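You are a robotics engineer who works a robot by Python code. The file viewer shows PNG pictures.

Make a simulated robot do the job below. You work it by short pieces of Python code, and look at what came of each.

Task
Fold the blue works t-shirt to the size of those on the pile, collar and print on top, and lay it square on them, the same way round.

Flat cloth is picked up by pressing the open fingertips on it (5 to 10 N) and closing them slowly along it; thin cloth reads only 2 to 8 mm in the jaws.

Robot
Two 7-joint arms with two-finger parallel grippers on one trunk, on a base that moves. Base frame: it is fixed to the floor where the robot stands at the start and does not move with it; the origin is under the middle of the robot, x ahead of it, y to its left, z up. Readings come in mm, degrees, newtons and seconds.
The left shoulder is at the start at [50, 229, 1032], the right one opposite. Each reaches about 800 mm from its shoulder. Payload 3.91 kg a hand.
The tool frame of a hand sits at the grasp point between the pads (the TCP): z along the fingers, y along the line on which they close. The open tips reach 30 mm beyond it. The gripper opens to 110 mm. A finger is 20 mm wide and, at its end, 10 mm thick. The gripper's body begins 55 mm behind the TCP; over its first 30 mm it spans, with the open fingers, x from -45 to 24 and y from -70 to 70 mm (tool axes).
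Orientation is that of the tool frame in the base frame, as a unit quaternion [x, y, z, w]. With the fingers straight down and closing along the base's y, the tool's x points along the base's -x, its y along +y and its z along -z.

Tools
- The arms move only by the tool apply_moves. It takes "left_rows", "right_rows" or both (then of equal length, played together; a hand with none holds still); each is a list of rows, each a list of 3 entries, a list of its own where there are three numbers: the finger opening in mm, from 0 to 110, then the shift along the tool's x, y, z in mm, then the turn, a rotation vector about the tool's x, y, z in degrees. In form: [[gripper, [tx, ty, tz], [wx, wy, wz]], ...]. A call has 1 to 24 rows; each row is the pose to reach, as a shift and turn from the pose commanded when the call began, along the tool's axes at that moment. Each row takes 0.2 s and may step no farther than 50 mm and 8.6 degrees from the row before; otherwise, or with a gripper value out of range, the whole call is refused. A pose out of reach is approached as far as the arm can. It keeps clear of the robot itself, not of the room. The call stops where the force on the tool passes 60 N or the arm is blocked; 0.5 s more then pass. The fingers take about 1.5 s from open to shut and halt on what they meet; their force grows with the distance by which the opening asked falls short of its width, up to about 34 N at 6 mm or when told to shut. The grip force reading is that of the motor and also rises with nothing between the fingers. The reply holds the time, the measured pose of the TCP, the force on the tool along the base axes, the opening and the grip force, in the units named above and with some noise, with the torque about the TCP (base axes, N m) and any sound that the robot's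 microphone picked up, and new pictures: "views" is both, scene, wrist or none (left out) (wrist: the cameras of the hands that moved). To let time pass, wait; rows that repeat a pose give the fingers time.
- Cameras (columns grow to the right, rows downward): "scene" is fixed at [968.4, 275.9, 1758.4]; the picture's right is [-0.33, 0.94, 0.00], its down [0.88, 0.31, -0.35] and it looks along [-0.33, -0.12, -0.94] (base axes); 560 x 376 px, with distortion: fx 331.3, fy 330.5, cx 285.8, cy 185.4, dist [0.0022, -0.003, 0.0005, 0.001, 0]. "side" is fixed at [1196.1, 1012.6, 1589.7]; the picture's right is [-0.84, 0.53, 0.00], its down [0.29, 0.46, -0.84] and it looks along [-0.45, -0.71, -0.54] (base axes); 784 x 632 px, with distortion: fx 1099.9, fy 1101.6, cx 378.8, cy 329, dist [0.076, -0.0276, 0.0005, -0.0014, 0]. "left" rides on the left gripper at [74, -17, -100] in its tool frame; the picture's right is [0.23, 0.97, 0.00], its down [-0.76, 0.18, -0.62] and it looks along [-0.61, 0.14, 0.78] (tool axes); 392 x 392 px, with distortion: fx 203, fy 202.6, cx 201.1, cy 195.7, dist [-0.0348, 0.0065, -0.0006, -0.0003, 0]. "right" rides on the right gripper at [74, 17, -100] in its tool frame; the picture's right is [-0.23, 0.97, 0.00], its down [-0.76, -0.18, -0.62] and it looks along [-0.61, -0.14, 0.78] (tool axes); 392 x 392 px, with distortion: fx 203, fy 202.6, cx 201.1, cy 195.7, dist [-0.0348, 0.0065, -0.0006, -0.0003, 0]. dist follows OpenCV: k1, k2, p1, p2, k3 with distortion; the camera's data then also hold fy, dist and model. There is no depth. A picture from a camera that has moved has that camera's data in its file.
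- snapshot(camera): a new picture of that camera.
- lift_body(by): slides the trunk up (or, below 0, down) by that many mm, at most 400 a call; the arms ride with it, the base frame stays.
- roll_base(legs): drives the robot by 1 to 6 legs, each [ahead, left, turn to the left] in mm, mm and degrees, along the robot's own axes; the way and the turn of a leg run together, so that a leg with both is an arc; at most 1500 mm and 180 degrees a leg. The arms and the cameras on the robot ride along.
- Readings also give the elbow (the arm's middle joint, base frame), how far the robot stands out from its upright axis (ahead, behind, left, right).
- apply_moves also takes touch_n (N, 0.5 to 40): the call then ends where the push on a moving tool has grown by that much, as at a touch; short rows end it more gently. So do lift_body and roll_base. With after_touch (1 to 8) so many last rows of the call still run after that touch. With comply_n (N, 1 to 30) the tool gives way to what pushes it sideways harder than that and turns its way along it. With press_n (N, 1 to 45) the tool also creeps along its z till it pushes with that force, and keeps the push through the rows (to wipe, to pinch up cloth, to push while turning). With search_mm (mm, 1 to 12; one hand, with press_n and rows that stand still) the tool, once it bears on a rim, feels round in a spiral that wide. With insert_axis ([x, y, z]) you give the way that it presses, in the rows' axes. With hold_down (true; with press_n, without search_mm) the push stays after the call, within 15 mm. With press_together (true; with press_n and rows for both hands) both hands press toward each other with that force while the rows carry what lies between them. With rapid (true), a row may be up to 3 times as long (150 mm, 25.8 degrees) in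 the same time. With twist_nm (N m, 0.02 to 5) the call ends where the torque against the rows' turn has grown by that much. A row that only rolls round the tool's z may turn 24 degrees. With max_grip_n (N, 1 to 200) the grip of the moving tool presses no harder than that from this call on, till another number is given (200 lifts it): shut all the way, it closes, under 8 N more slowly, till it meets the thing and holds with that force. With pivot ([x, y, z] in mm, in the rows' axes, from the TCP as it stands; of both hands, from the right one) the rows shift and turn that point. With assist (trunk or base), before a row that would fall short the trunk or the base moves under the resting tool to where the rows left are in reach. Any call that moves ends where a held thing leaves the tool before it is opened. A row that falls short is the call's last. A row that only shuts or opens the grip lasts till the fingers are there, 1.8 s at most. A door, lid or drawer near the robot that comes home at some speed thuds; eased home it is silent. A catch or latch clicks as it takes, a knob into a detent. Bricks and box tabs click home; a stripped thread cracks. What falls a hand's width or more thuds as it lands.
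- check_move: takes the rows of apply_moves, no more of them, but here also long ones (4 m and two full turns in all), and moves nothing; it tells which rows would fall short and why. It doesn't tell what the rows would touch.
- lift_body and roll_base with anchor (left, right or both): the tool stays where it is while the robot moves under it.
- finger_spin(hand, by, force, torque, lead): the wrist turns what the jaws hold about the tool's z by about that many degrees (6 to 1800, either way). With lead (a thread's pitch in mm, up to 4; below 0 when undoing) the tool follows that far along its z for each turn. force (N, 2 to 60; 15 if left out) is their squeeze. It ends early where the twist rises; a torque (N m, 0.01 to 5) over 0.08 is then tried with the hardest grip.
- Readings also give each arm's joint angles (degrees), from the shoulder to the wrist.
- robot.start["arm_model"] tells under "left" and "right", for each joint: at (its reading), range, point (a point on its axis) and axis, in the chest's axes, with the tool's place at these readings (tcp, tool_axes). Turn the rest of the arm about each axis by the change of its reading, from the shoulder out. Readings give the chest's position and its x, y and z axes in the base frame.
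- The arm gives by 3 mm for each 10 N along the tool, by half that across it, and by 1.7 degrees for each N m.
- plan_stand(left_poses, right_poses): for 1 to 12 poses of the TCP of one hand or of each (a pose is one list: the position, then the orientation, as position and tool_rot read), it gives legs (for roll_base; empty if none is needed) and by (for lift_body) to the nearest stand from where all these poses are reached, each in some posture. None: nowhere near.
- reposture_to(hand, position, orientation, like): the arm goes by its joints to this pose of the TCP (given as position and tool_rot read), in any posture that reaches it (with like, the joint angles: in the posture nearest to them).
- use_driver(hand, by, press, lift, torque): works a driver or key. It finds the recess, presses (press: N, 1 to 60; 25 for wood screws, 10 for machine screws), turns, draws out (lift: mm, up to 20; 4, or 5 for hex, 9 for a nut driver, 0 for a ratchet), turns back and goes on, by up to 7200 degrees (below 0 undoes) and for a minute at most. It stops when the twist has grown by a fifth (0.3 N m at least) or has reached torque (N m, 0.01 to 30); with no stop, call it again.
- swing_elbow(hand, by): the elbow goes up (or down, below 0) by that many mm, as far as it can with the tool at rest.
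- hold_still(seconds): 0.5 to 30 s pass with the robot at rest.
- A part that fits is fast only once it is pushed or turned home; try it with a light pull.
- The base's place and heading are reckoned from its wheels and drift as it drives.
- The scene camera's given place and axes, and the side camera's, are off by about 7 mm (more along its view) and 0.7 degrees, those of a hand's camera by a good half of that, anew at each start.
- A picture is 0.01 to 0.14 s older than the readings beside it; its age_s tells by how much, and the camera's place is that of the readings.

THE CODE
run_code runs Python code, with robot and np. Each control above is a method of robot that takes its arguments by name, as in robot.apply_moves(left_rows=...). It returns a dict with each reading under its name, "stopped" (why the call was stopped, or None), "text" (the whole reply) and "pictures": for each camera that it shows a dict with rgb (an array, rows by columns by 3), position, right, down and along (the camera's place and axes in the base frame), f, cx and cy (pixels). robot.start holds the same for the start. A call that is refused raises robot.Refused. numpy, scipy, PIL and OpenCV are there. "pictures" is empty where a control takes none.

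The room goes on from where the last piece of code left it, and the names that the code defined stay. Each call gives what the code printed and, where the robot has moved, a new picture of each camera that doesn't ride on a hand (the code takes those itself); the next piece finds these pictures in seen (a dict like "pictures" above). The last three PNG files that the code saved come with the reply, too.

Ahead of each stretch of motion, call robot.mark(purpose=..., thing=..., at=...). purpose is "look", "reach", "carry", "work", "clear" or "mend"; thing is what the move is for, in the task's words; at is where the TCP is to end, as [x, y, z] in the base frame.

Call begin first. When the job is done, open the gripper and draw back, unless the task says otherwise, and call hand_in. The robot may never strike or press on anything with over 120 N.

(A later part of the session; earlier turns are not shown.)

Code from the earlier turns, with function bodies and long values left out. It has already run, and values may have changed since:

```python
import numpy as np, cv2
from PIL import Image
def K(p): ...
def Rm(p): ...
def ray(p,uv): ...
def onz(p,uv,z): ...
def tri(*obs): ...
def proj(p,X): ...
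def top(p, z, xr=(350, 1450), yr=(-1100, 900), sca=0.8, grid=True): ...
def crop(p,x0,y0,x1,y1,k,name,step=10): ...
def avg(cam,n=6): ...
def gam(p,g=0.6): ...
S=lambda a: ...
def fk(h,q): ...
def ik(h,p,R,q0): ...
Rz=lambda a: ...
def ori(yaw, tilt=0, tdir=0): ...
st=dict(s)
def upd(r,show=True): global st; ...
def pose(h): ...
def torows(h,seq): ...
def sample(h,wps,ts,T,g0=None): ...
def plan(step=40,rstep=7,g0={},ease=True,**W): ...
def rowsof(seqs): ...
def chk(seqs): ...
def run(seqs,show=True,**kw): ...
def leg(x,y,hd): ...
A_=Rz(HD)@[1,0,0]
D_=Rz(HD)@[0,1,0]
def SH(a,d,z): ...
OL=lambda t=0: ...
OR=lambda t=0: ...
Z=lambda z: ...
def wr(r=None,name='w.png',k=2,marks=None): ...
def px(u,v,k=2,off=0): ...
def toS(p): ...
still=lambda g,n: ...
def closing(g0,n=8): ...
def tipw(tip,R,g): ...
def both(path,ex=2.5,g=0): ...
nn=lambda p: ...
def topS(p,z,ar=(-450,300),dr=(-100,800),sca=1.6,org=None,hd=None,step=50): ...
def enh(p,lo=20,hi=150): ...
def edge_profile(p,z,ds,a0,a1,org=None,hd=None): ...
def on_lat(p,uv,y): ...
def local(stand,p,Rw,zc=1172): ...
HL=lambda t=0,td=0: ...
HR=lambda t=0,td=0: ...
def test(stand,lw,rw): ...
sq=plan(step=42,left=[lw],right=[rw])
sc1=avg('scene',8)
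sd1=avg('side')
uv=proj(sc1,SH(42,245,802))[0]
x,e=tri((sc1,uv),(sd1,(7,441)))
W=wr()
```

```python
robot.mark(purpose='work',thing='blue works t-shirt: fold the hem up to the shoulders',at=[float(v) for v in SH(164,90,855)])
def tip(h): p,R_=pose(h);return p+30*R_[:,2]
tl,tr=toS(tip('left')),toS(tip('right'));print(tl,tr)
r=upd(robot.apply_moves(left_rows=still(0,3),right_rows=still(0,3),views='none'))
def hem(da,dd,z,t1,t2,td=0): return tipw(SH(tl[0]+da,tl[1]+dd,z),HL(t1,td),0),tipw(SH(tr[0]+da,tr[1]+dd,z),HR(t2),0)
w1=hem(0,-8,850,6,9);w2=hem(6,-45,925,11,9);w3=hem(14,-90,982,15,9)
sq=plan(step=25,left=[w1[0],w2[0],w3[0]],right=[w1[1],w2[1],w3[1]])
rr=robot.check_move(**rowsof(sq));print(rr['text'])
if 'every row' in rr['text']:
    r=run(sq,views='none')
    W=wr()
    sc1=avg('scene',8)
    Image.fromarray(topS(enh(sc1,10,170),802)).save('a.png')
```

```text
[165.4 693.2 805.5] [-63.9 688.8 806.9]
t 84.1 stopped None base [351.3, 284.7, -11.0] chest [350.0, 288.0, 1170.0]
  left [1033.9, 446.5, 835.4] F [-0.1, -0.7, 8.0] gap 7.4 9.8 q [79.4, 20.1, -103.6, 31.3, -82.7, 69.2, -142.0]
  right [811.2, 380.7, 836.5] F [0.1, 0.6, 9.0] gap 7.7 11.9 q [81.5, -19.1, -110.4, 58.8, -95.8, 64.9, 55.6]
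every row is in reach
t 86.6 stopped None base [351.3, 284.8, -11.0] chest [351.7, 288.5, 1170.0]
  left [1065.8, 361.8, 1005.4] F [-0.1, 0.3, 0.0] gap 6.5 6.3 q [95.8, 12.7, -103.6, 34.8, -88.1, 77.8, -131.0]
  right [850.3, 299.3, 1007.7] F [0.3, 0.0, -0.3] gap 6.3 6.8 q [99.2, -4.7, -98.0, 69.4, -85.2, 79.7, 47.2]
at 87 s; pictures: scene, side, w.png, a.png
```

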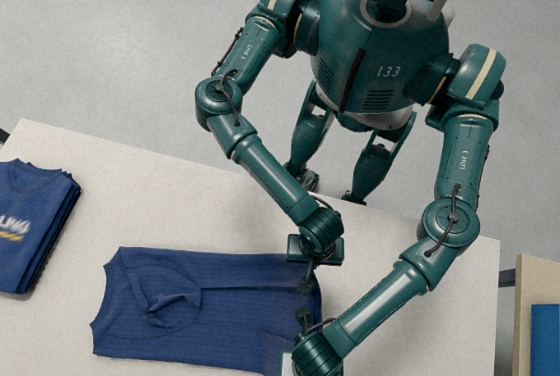

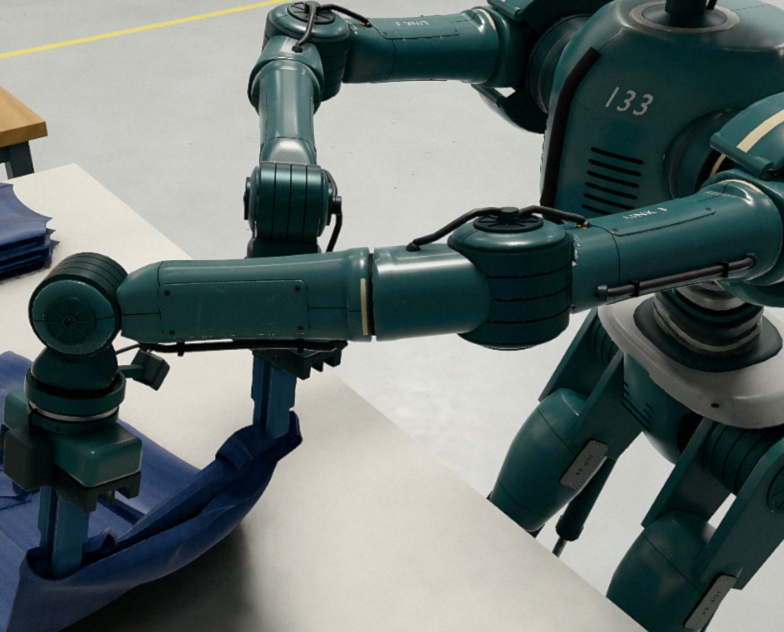

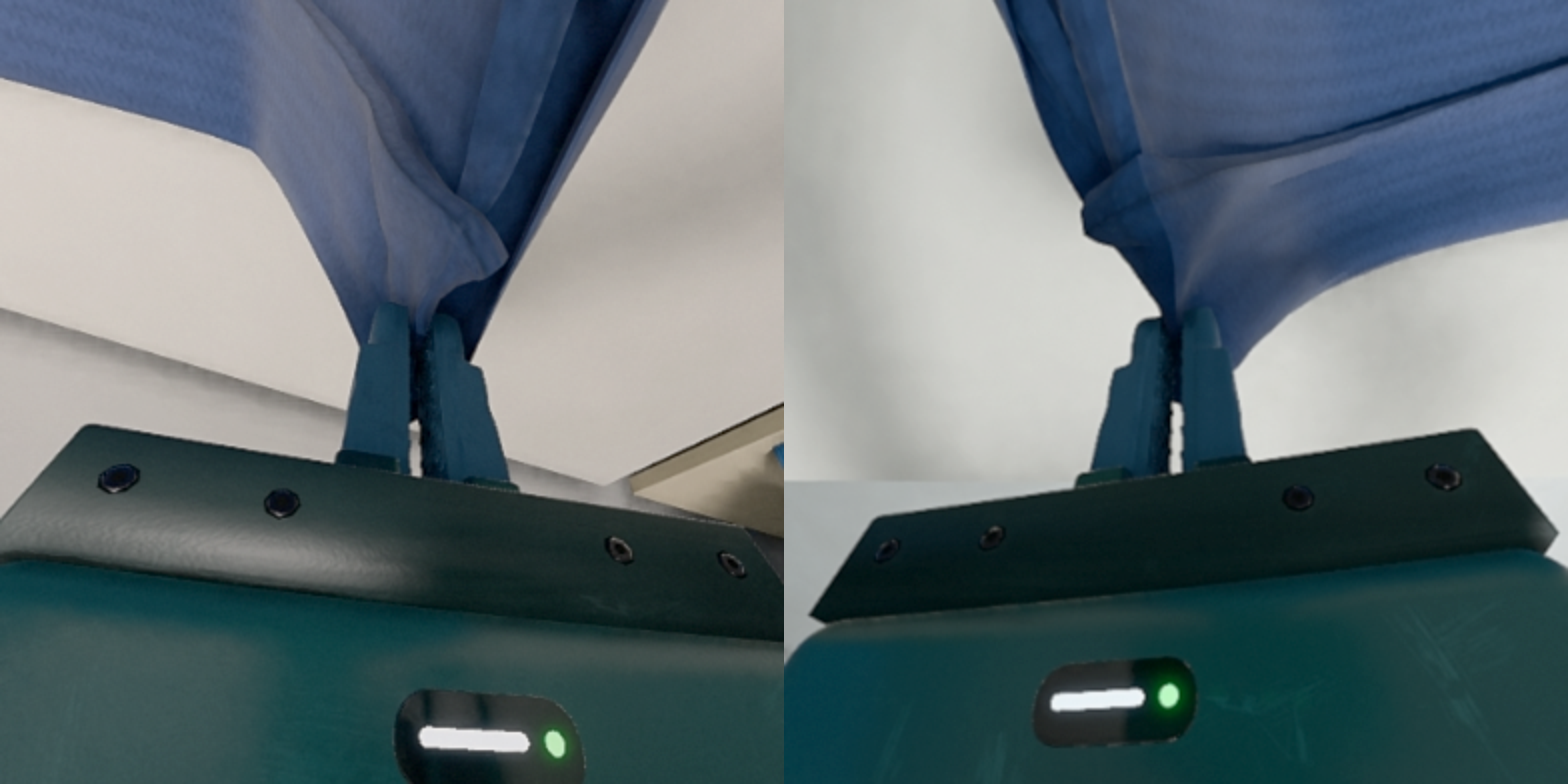

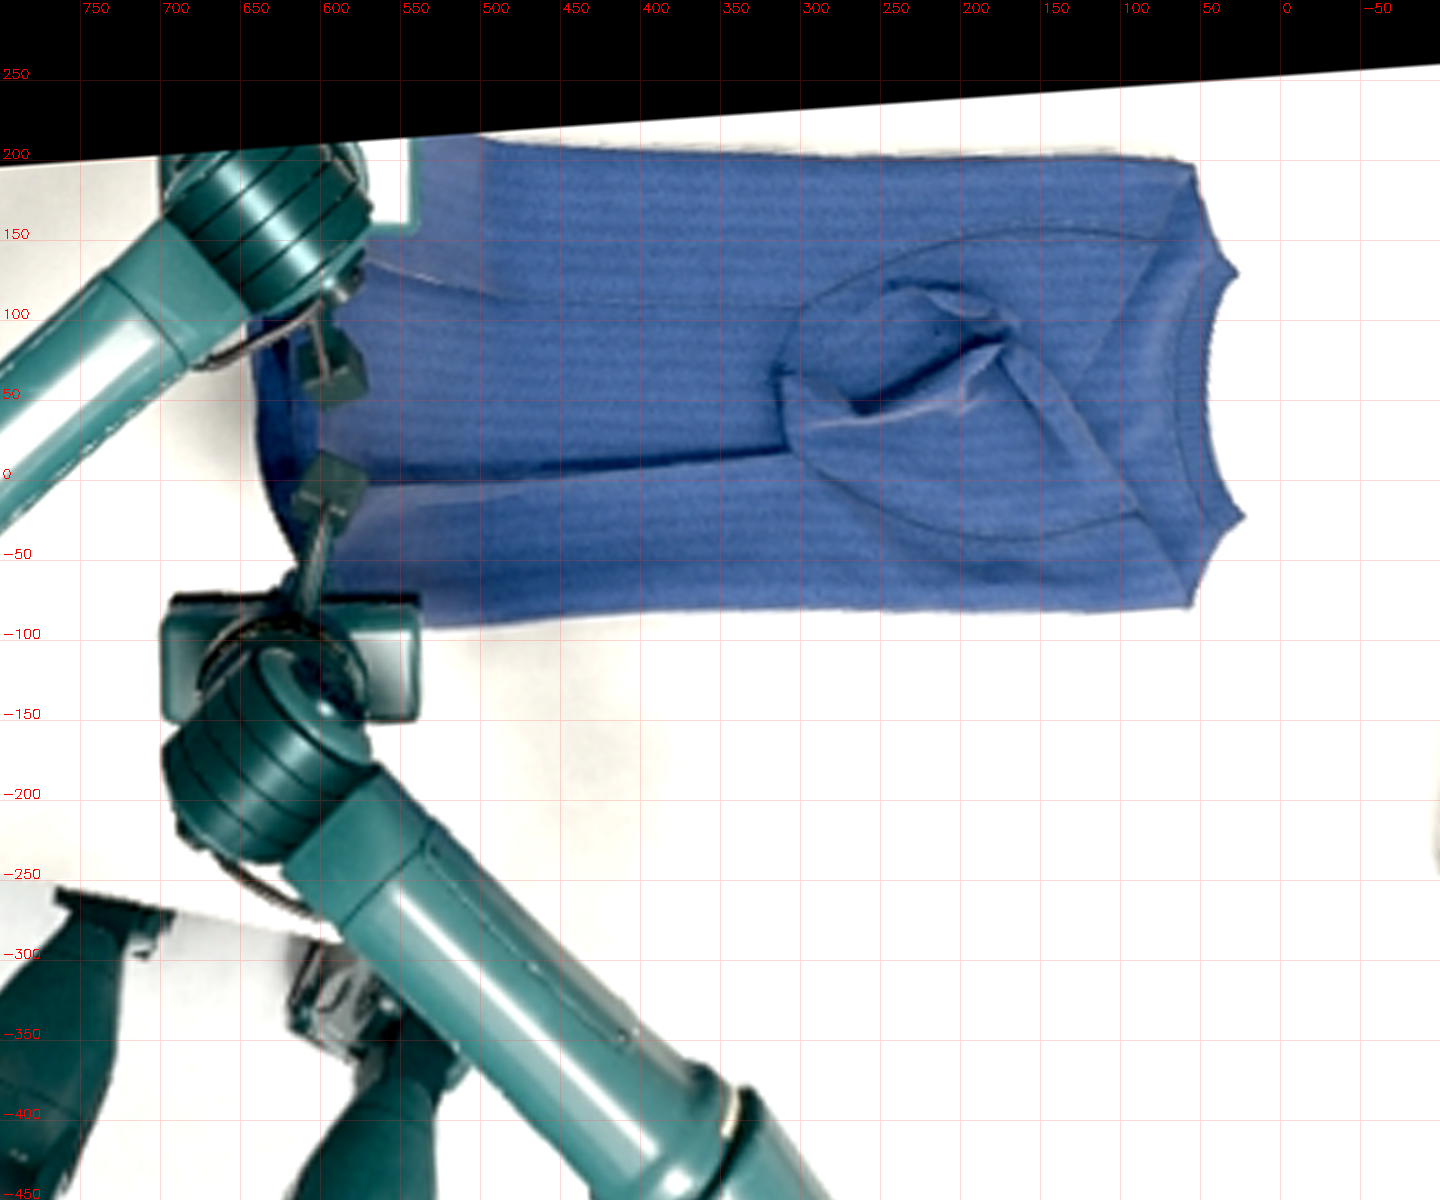

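```python
print(r['text'])
crop(gam(avg('side',10),.5),0,390,330,632,5,'b.png')
```

```text
clock: 86.6
left_position: [1065.8, 361.8, 1005.4]
left_tool_rot: [-0.132, 0.983, 0.019, 0.129]
left_ft_force: [-0.1, 0.3, 0.0]
left_torque: [-0.05, 0.03, -0.03]
left_finger_gap: 6.5
left_finger_force: 6.3
left_joint angles: [95.8, 12.7, -103.6, 34.8, -88.1, 77.8, -131.0]
left_elbow: [753.9, 491.9, 1196.1]
right_position: [850.3, 299.3, 1007.7]
right_tool_rot: [0.988, 0.134, 0.076, -0.004]
right_ft_force: [0.3, 0.0, -0.3]
right_torque: [-0.02, 0.03, 0.0]
right_finger_gap: 6.3
right_finger_force: 6.8
right_joint angles: [99.2, -4.7, -98.0, 69.4, -85.2, 79.7, 47.2]
right_elbow: [663.2, 38.9, 1217.1]
left joints allow a turn about the tool's z of: [40.0, -300.0]
right joints allow a turn about the tool's z of: [120.0, -220.0]
trunk travel left (down, up): [-392.0, 111.0]
robot x, y, heading: [351.3, 284.8, -11.0]
stands out: [720.0, 300.0, 340.0, 300.0]
chest position: [351.7, 288.5, 1170.0]
chest axes: [[0.9811, -0.1933, -0.0001], [0.1933, 0.9811, -0.0002], [0.0001, 0.0001, 1.0]]
at 87 s; pictures: b.png
```

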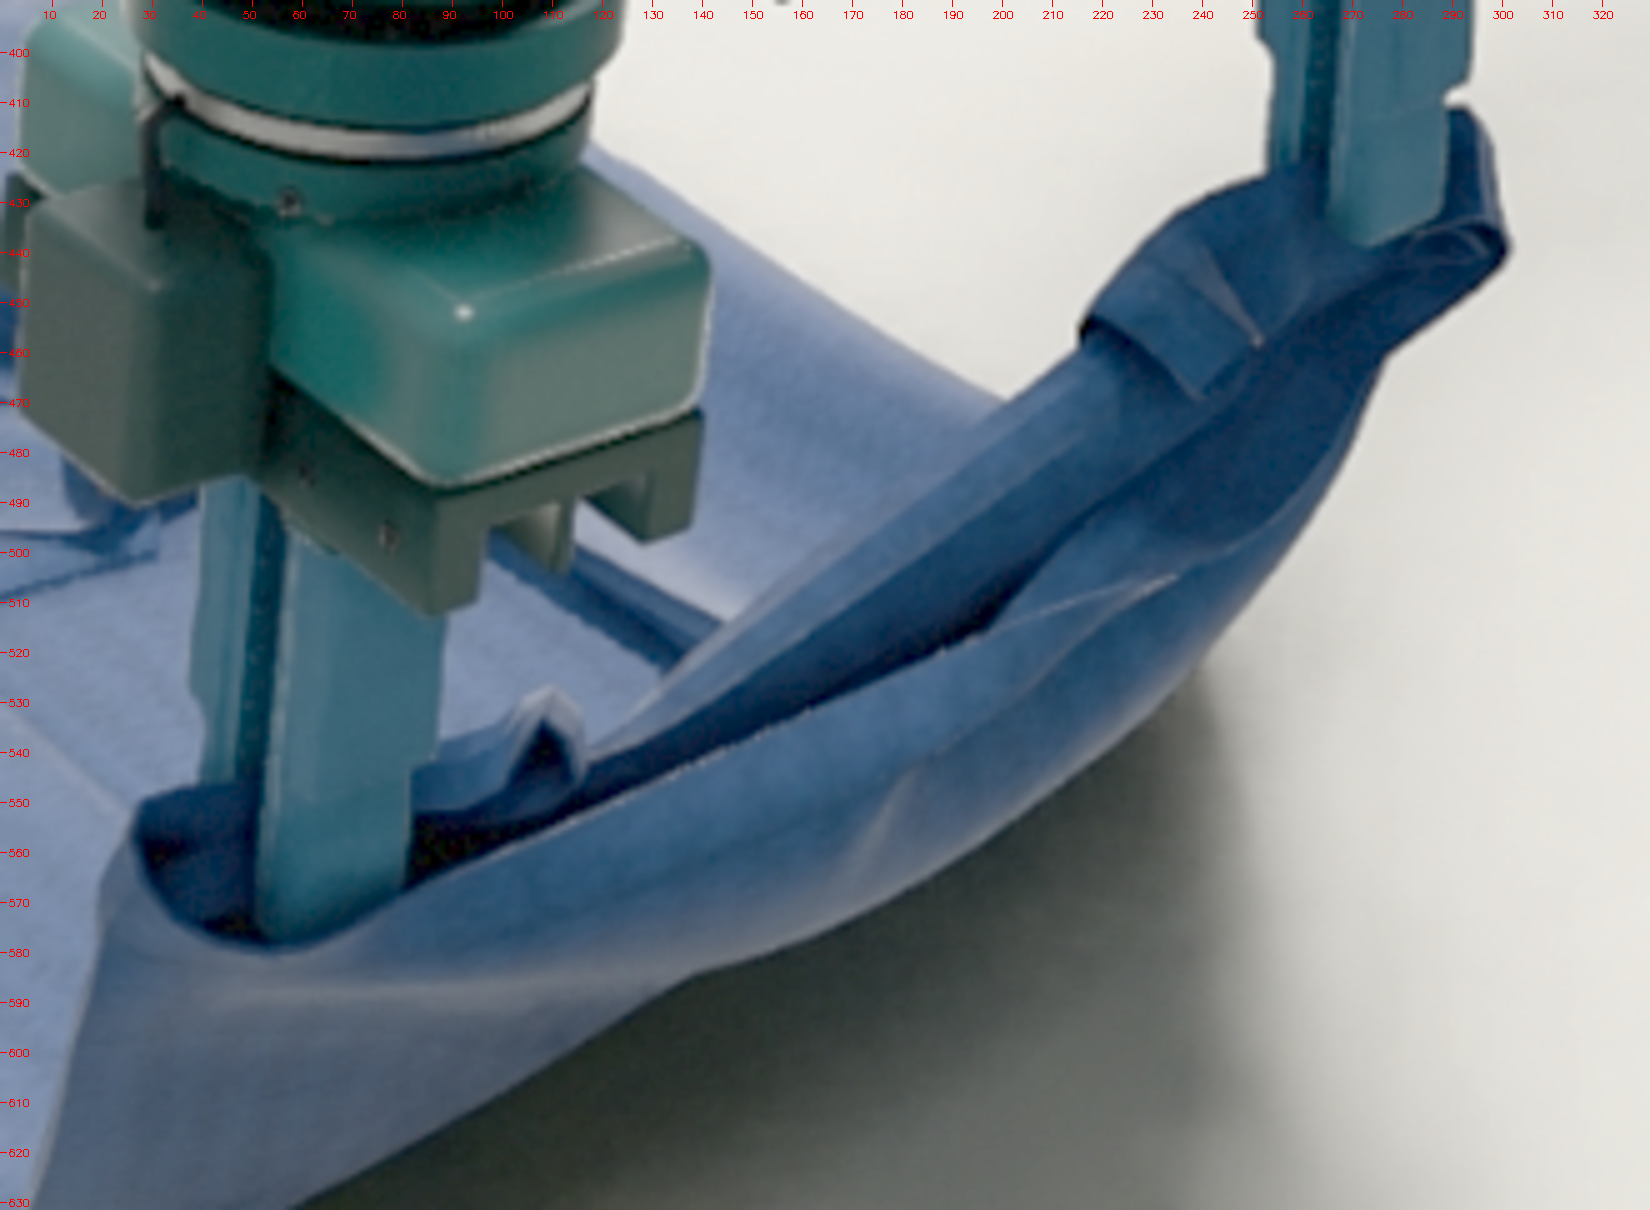

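```python
for B0 in[(-556,310,-26.3),(-560,290,-26.3)]:
  for t,td in[(30,0),(36,0),(30,-15),(34,-15)]:
    print(t,td,end=' ');test(B0,tipw(SH(165,105,822),HL(t,td),0),tipw(SH(-64,100,822),HR(5),0))
```

```text
30 0 (-556, 310, -26.3) [(array([  76.,   -9., -108.,    8., -101.,   53., -125.]), 13.3), (array([  81.,    2., -102.,   61.,  -95.,   71.,   35.]), 0.0)] gap 94
36 0 (-556, 310, -26.3) [(array([  74.,  -11., -109.,    8., -109.,   50., -119.]), 3.7), (array([  81.,    2., -102.,   61.,  -95.,   71.,   35.]), 0.0)] gap 81
30 -15 (-556, 310, -26.3) [(array([  76.,   -7., -105.,    9.,  -97.,   48., -129.]), 0.5), (array([  81.,    2., -102.,   61.,  -95.,   71.,   35.]), 0.0)] gap 115
34 -15 (-556, 310, -26.3) [(array([  78.,    1., -107.,   27., -108.,   46., -113.]), 0.0), (array([  81.,    2., -102.,   61.,  -95.,   71.,   35.]), 0.0)] gap 119
30 0 (-560, 290, -26.3) [(array([  76.,   -8., -108.,    8., -100.,   53., -127.]), 5.1), (array([  80.,   -1., -100.,   59.,  -97.,   72.,   36.]), 0.0)] gap 90
36 0 (-560, 290, -26.3) [(array([  77.,   -2., -110.,   23., -112.,   52., -111.]), 0.0), (array([  80.,   -1., -100.,   59.,  -97.,   72.,   36.]), 0.0)] gap 90
30 -15 (-560, 290, -26.3) [(array([  78.,    3., -106.,   26., -102.,   49., -120.]), 0.0), (array([  80.,   -1., -100.,   59.,  -97.,   72.,   36.]), 0.0)] gap 124
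34 -15 (-560, 290, -26.3) [(array([  79.,    7., -107.,   35., -110.,   46., -109.]), 0.0), (array([  80.,   -1., -100.,   59.,  -97.,   72.,   36.]), 0.0)] gap 122
at 87 s; pictures: none, as the robot has not moved
```

```python
B0=(-560,300,-26.3)
for t,td,t2,td2 in[(32,-15,20,0),(32,-15,25,15),(32,-25,20,0),(30,-25,25,0)]:
    print(t,td,t2,td2,end=' ');test(B0,tipw(SH(165,105,822),HL(t,td),0),tipw(SH(-64,100,822),HR(t2,td2),0))
for B0 in[(-585,190,-33),(-592,150,-33)]:
  for t,td,t2,td2 in[(20,0,15,0),(24,0,15,0)]:
    print(t,td,t2,td2,end=' ');test(B0,tipw(SH(165,105,822),HL(t,td),0),tipw(SH(-64,100,822),HR(t2,td2),0))
```

```text
32 -15 20 0 (-560, 300, -26.3) [(array([  78.,    2., -107.,   25., -104.,   47., -117.]), 0.0), (array([  74.,   10.,  -94.,   78., -119.,   66.,   48.]), 0.1)] gap 160
32 -15 25 15 (-560, 300, -26.3) [(array([  78.,    2., -107.,   25., -104.,   47., -117.]), 0.0), (array([  61.,   14.,  -77.,   82., -129.,   68.,   40.]), 0.0)] gap 180
32 -25 20 0 (-560, 300, -26.3) [(array([  78.,    6., -105.,   31., -102.,   44., -118.]), 0.0), (array([  74.,   10.,  -94.,   78., -119.,   66.,   48.]), 0.1)] gap 178
30 -25 25 0 (-560, 300, -26.3) [(array([  77.,    4., -104.,   25.,  -98.,   46., -124.]), 0.0), (array([  63.,   12.,  -81.,   83., -135.,   71.,   45.]), 0.0)] gap 189
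20 0 15 0 (-585, 190, -33) [(array([  81.,   27., -105.,   42.,  -99.,   59., -125.]), 0.0), (array([  70.,  -21.,  -90.,   48., -118.,   71.,   39.]), 4.1)] gap 160
24 0 15 0 (-585, 190, -33) [(array([  81.,   29., -106.,   48., -105.,   57., -118.]), 0.0), (array([  70.,  -21.,  -90.,   48., -118.,   71.,   39.]), 4.1)] gap 158
20 0 15 0 (-592, 150, -33) [(array([  81.,   33., -105.,   48.,  -99.,   58., -126.]), 0.0), (array([  69.,  -21.,  -90.,   52., -120.,   70.,   44.]), 28.8)] gap 186
24 0 15 0 (-592, 150, -33) [(array([  81.,   35., -106.,   53., -106.,   56., -119.]), 0.0), (array([  69.,  -21.,  -90.,   52., -120.,   70.,   44.]), 28.8)] gap 183
at 87 s; pictures: none, as the robot has not moved
```

```python
def legS(da,dd,turn=0):
    bx,by,bh=st['robot x, y, heading'];v=da*A_+dd*D_;return leg(bx+v[0],by+v[1],bh+turn)
print(legS(-23,-415))
r=upd(robot.roll_base(legs=[legS(-23,-415)]))
print(toS(np.array(st['chest position'])),toS(tip('left')),toS(tip('right')))
W=wr()
sc1=avg('scene',8)
Image.fromarray(topS(enh(sc1,10,170),802)).save('a.png')
```

```text
[163.25535629321547, -382.23250599808404, 0.0]
t 91.2 stopped None base [441.1, -118.8, -11.4] chest [436.1, -124.8, 1170.2]
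  left [1150.1, -51.8, 1005.4] F [-0.2, 0.2, 0.0] gap 6.5 6.0 q [95.8, 12.7, -103.6, 34.9, -88.1, 77.8, -130.9]
  right [934.4, -114.8, 1007.6] F [-0.2, 0.0, -0.6] gap 6.3 6.8 q [99.2, -4.6, -98.0, 69.6, -85.2, 79.6, 47.3]
[-564.1  300.  1170.2] [151.6 182.1 976.4] [-76.3 177.8 978. ]
at 91 s; pictures: scene, side, w.png, a.png
```

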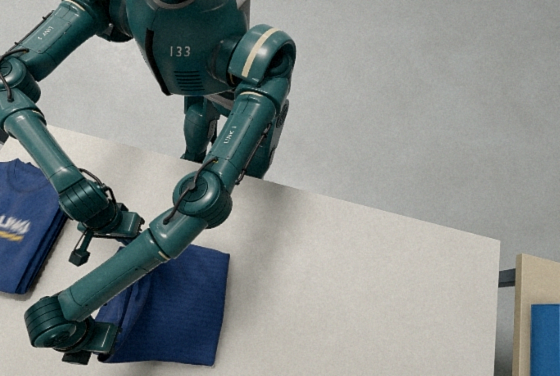

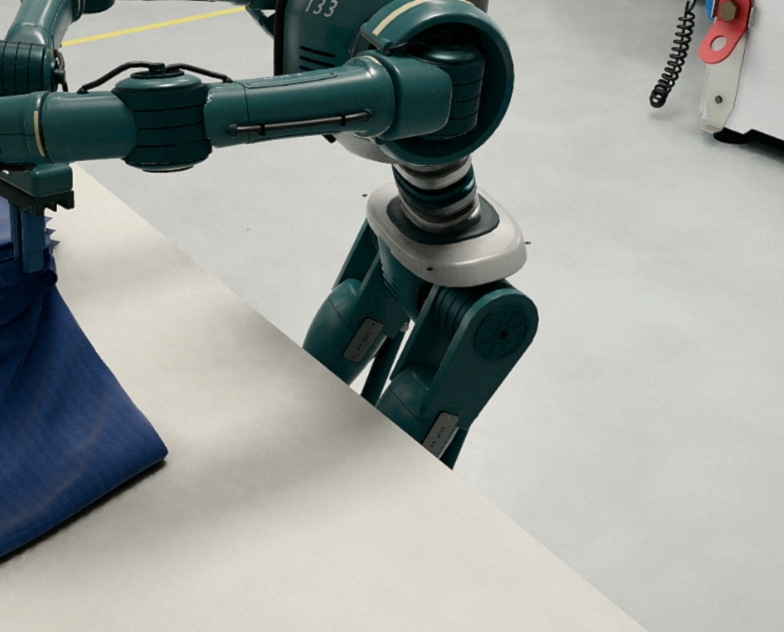

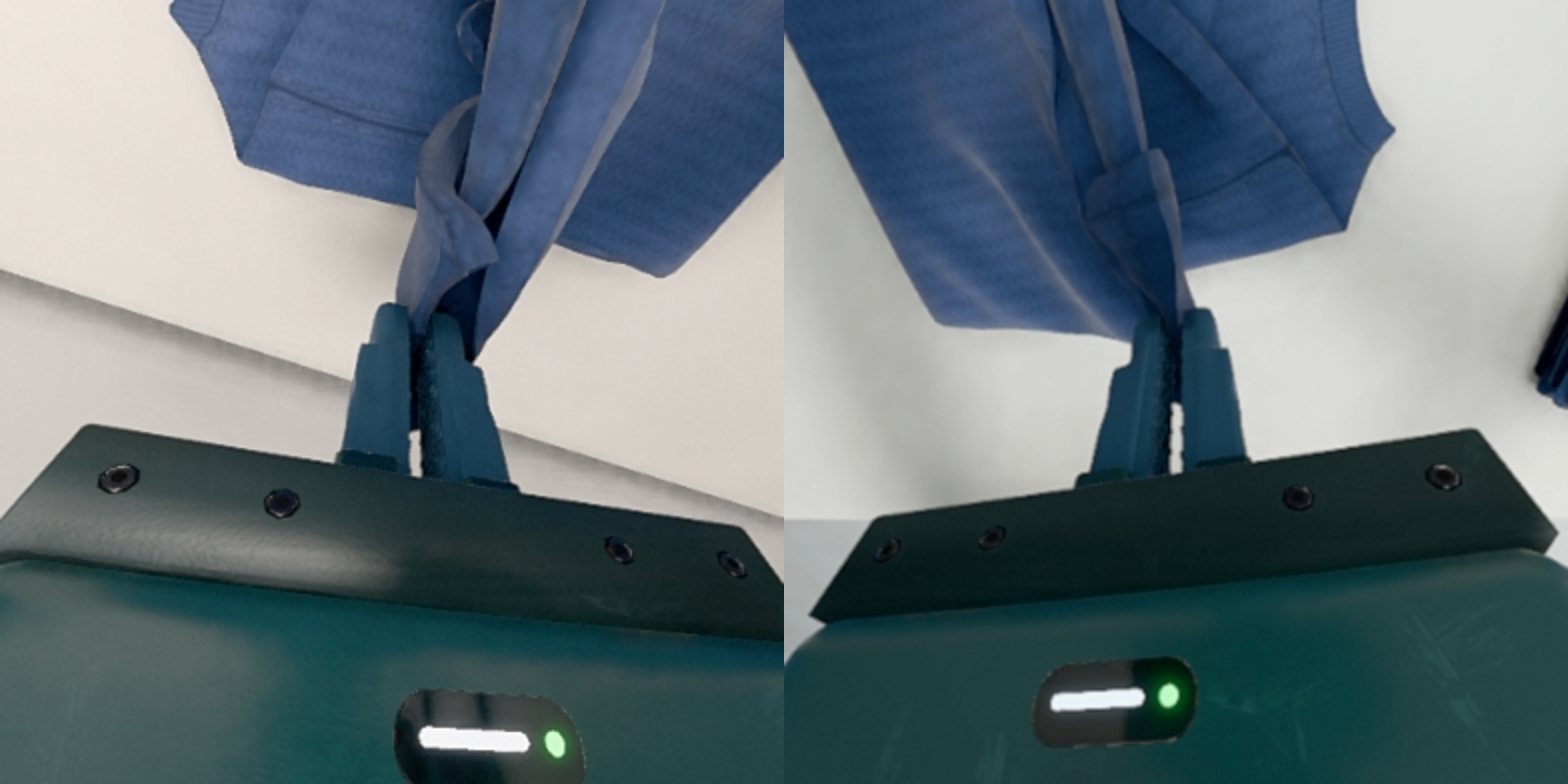

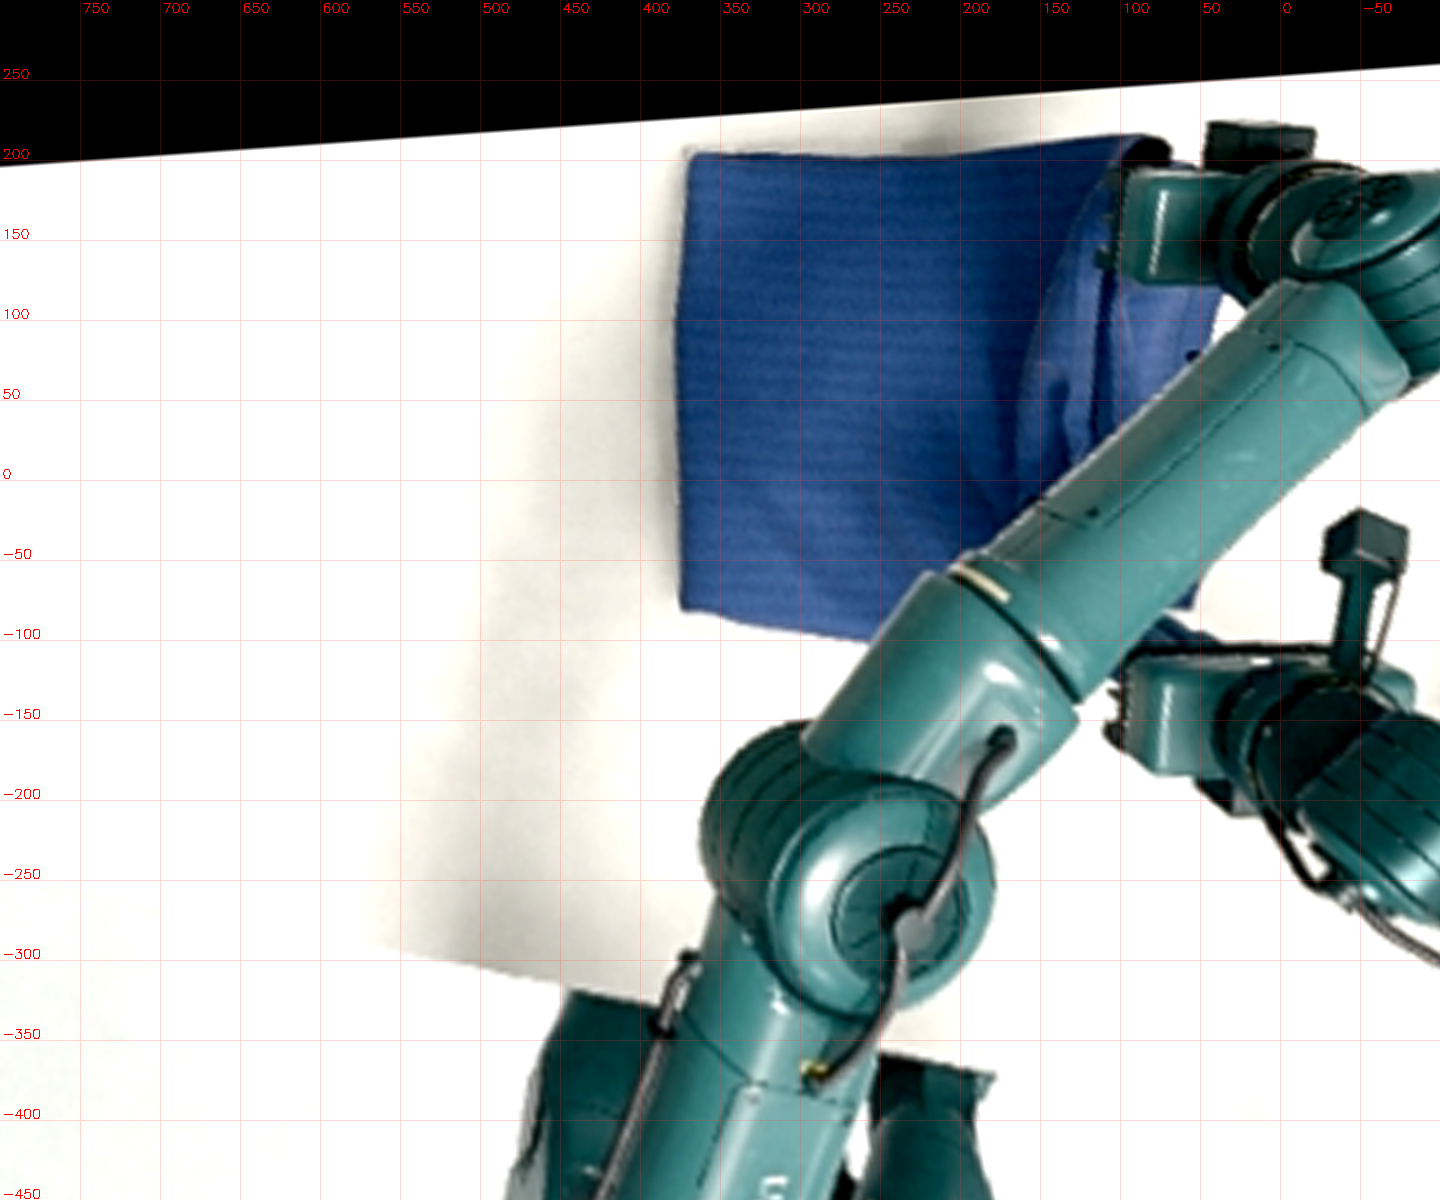

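```python
print('L shoulder',toS(onz(W['left'],px(240,163),803)),'fold',toS(onz(W['left'],px(663,278),808)),'neck',toS(onz(W['left'],px(169,6),802)))
print('R shoulder',toS(onz(W['right'],px(1346,232,2,784),803)),'fold',toS(onz(W['right'],px(936,324,2,784),808)),'neck',toS(onz(W['right'],px(1395,129,2,784),802)))
def last(dl,dr_,z):
    return dict(left=[tipw(SH(158,143,915),HL(26,-12),0),tipw(SH(163,dl+10,z+35),HL(32,-17),0),tipw(SH(164,dl,z),HL(33,-18),0)],
                right=[tipw(SH(-70,139,915),HR(16),0),tipw(SH(-66,dr_+10,z+35),HR(19),0),tipw(SH(-65,dr_,z),HR(20),0)])
sq=plan(step=20,rstep=5,**last(106,102,828));chk(sq)
```

```text
L shoulder [196.2  68.3 803. ] fold [201.5 395.9 808. ] neck [121.   37.6 802. ]
R shoulder [-91.3  64.4 803. ] fold [-88.6 395.  808. ] neck [-33.   29.7 802. ]
10 rows: every row is in reach
at 91 s; pictures: scene, side
```

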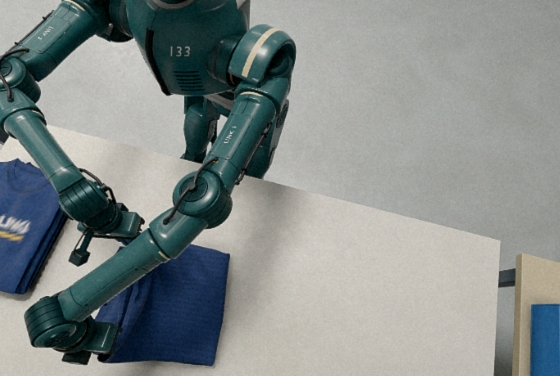

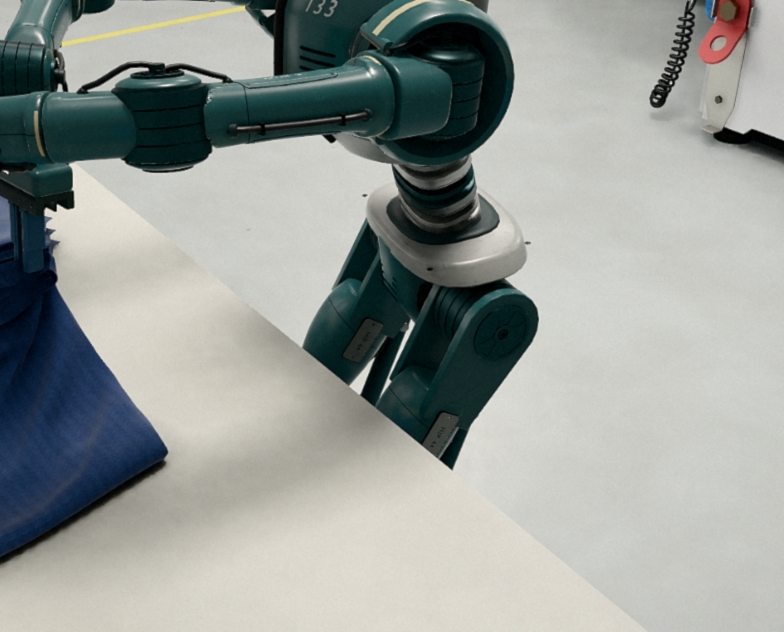

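```python
def last(dl,dr_,z):
    return dict(left=[tipw(SH(159,145,915),HL(26,-12),0),tipw(SH(164,dl+9,z+35),HL(32,-17),0),tipw(SH(165,dl,z),HL(33,-18),0)],
                right=[tipw(SH(-69,141,915),HR(16),0),tipw(SH(-64,dr_+9,z+35),HR(19),0),tipw(SH(-63,dr_,z),HR(20),0)])
sq=plan(step=20,rstep=5,**last(110,106,828))
rr=robot.check_move(**rowsof(sq));print(rr['text'])
if 'every row' in rr['text']:
    r=run(sq,views='none')
    print(toS(tip('left')),toS(tip('right')))
    W=wr()
    sc1=avg('scene',8)
    Image.fromarray(topS(enh(sc1,10,170),808,ar=(-200,280),dr=(-50,500),sca=2.2)).save('a.png')
```

```text
every row is in reach
t 94.0 stopped None base [441.2, -119.0, -11.4] chest [436.3, -125.3, 1170.2]
  left [1173.3, -115.6, 852.7] F [0.1, 0.3, 0.8] gap 6.3 5.7 q [79.7, 6.1, -109.3, 32.1, -103.6, 45.4, -113.6]
  right [961.2, -182.8, 856.2] F [0.4, -0.2, 1.4] gap 6.5 7.4 q [85.5, 6.0, -109.4, 76.4, -106.2, 56.3, 52.2]
[164.9 109.3 827.5] [-62.8 105.6 828. ]
at 94 s; pictures: scene, side, w.png, a.png
```

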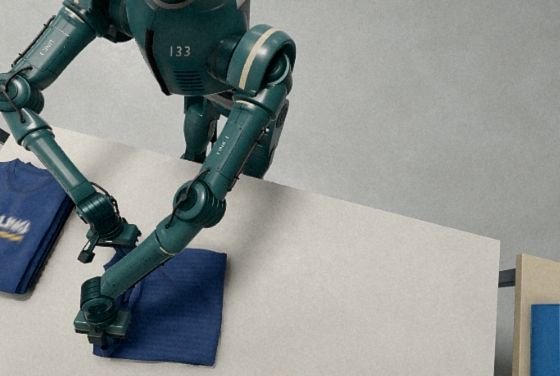

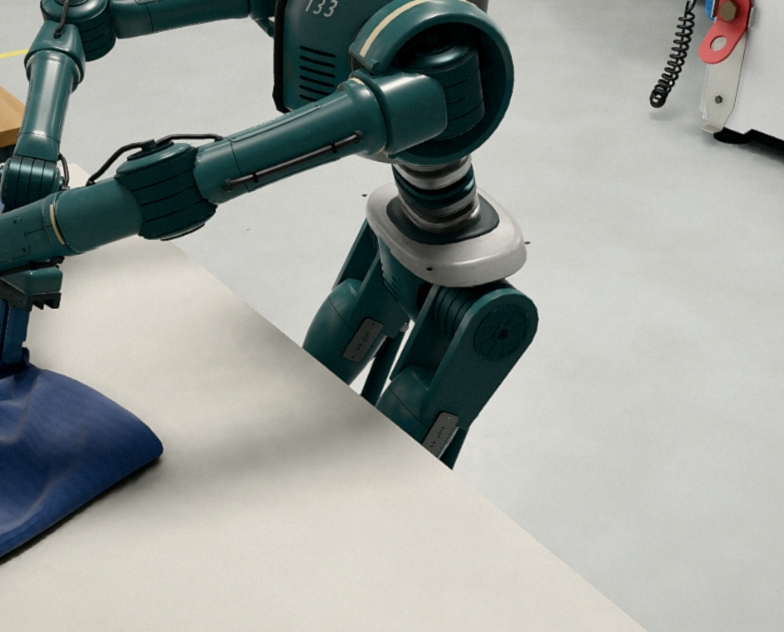

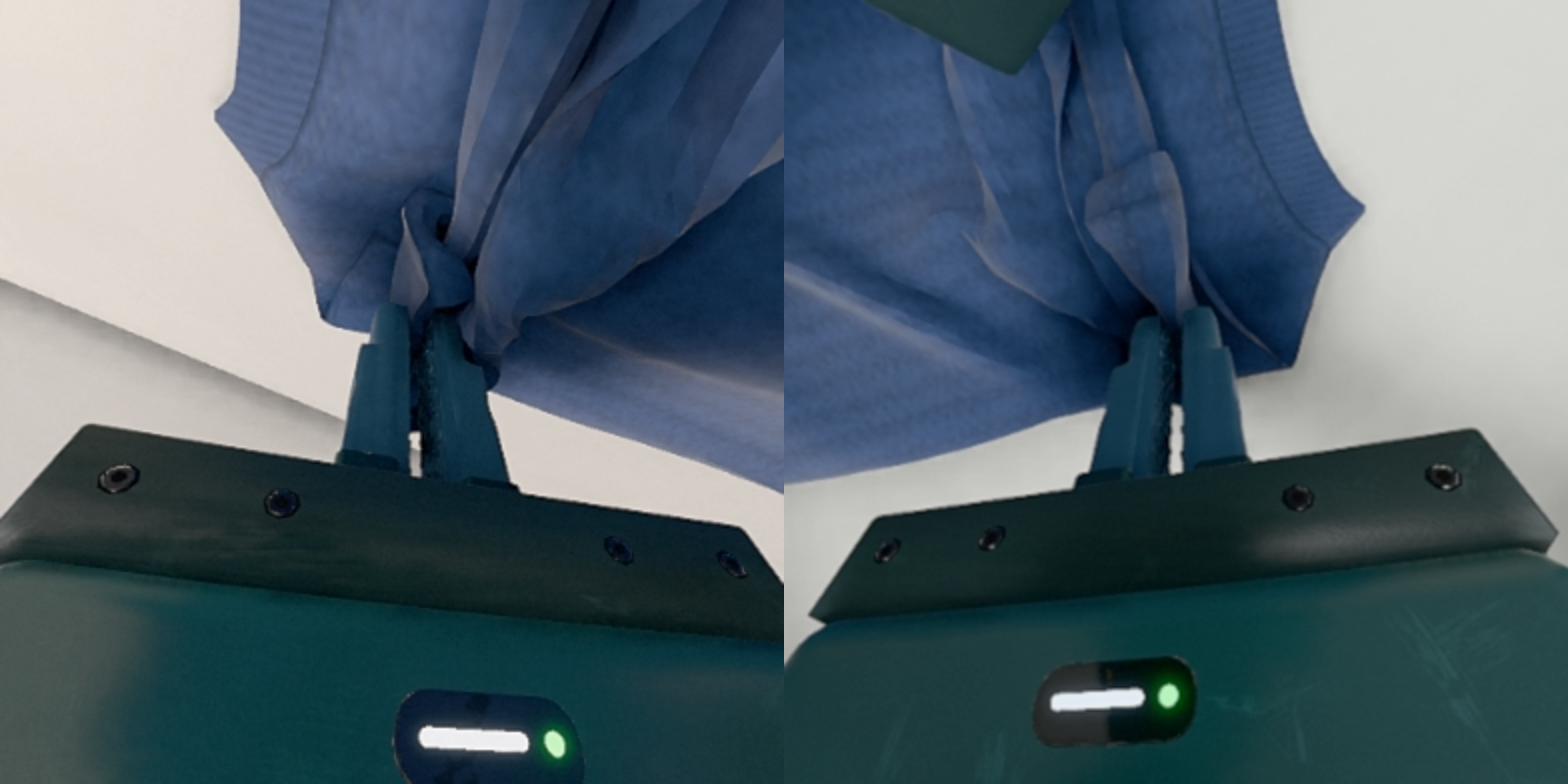

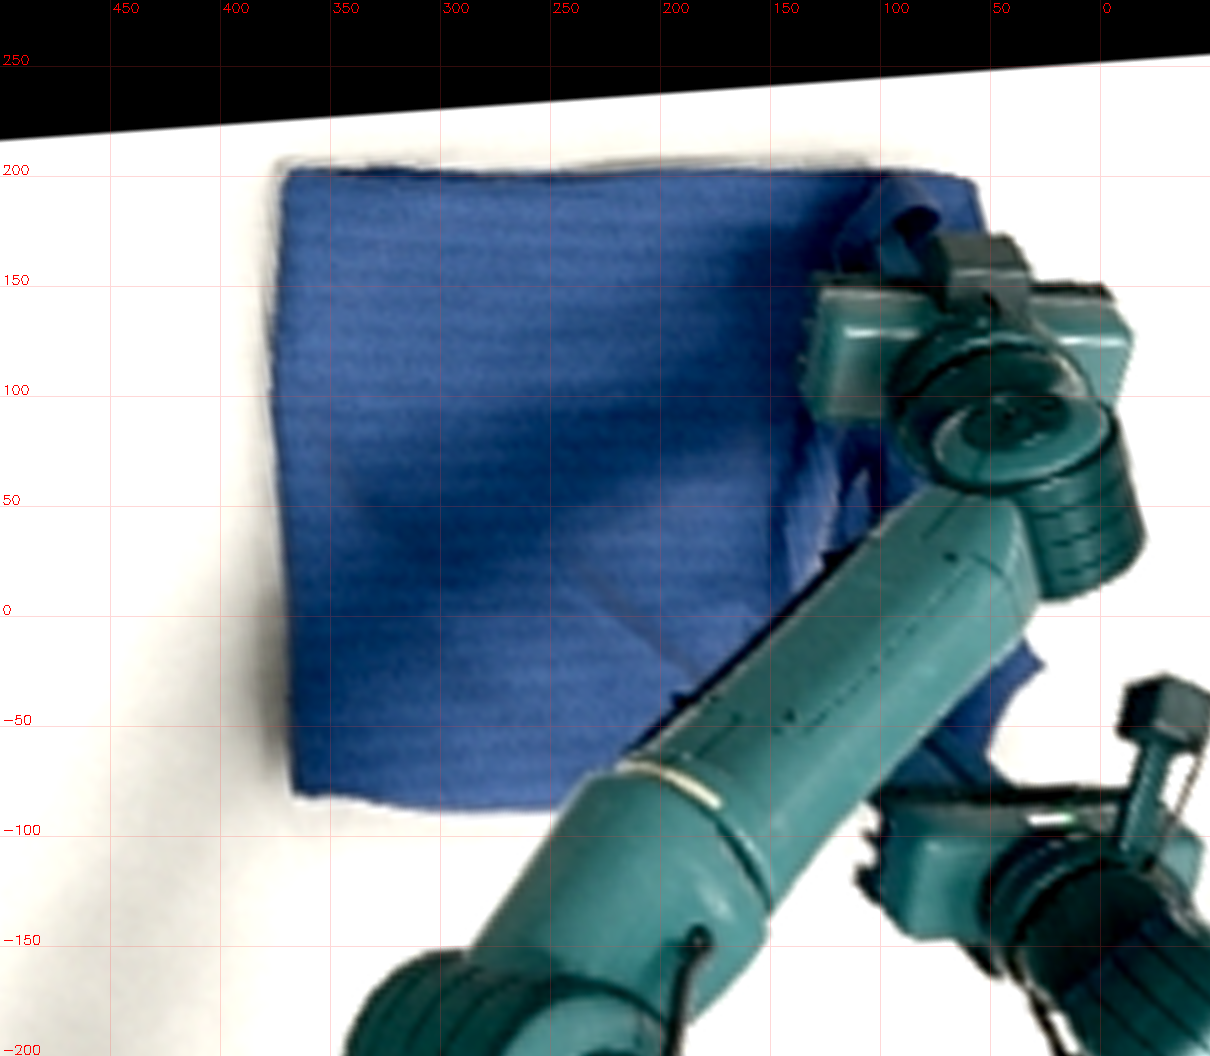

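```python
robot.mark(purpose='clear',thing='blue works t-shirt, cross fold',at=[float(v) for v in SH(150,90,930)])
seq=[(-3,1,16),(-9,2,28),(-15,3,32),(-25,6,32),(-35,14,32),(-40,32,34),(-36,58,38),(-25,80,42)]
sq={'left':[tipw(SH(165-z*.15,109+dd,828+z),HL(33+2*min(1,-dd/20),-18-4*min(1,-dd/20)),g) for dd,z,g in seq],
    'right':[tipw(SH(-63,106+dd,828+z),HR(20),g) for dd,z,g in seq]}
rr=robot.check_move(**rowsof(sq));print(rr['text'])
if 'every row' in rr['text']:
    r=run(sq,views='none')
    print(toS(tip('left')),toS(tip('right')))
    W=wr()
    sc1=avg('scene',8)
    Image.fromarray(topS(enh(sc1,10,170),808,ar=(-200,280),dr=(-50,500),sca=2.2)).save('a.png')
```

```text
every row is in reach
t 96.1 stopped None base [441.1, -119.0, -11.4] chest [436.5, -125.6, 1171.6]
  left [1167.7, -141.8, 933.2] F [0.1, 0.2, 0.6] gap 41.9 0.0 q [88.7, 10.0, -108.7, 45.1, -104.8, 50.3, -106.9]
  right [966.2, -206.5, 935.8] F [0.3, 0.2, -0.5] gap 41.9 0.0 q [94.0, 11.4, -106.0, 82.5, -99.7, 61.4, 49.1]
[153.   84.1 908.6] [-64.   81.3 907.6]
at 96 s; pictures: scene, side, w.png, a.png
```

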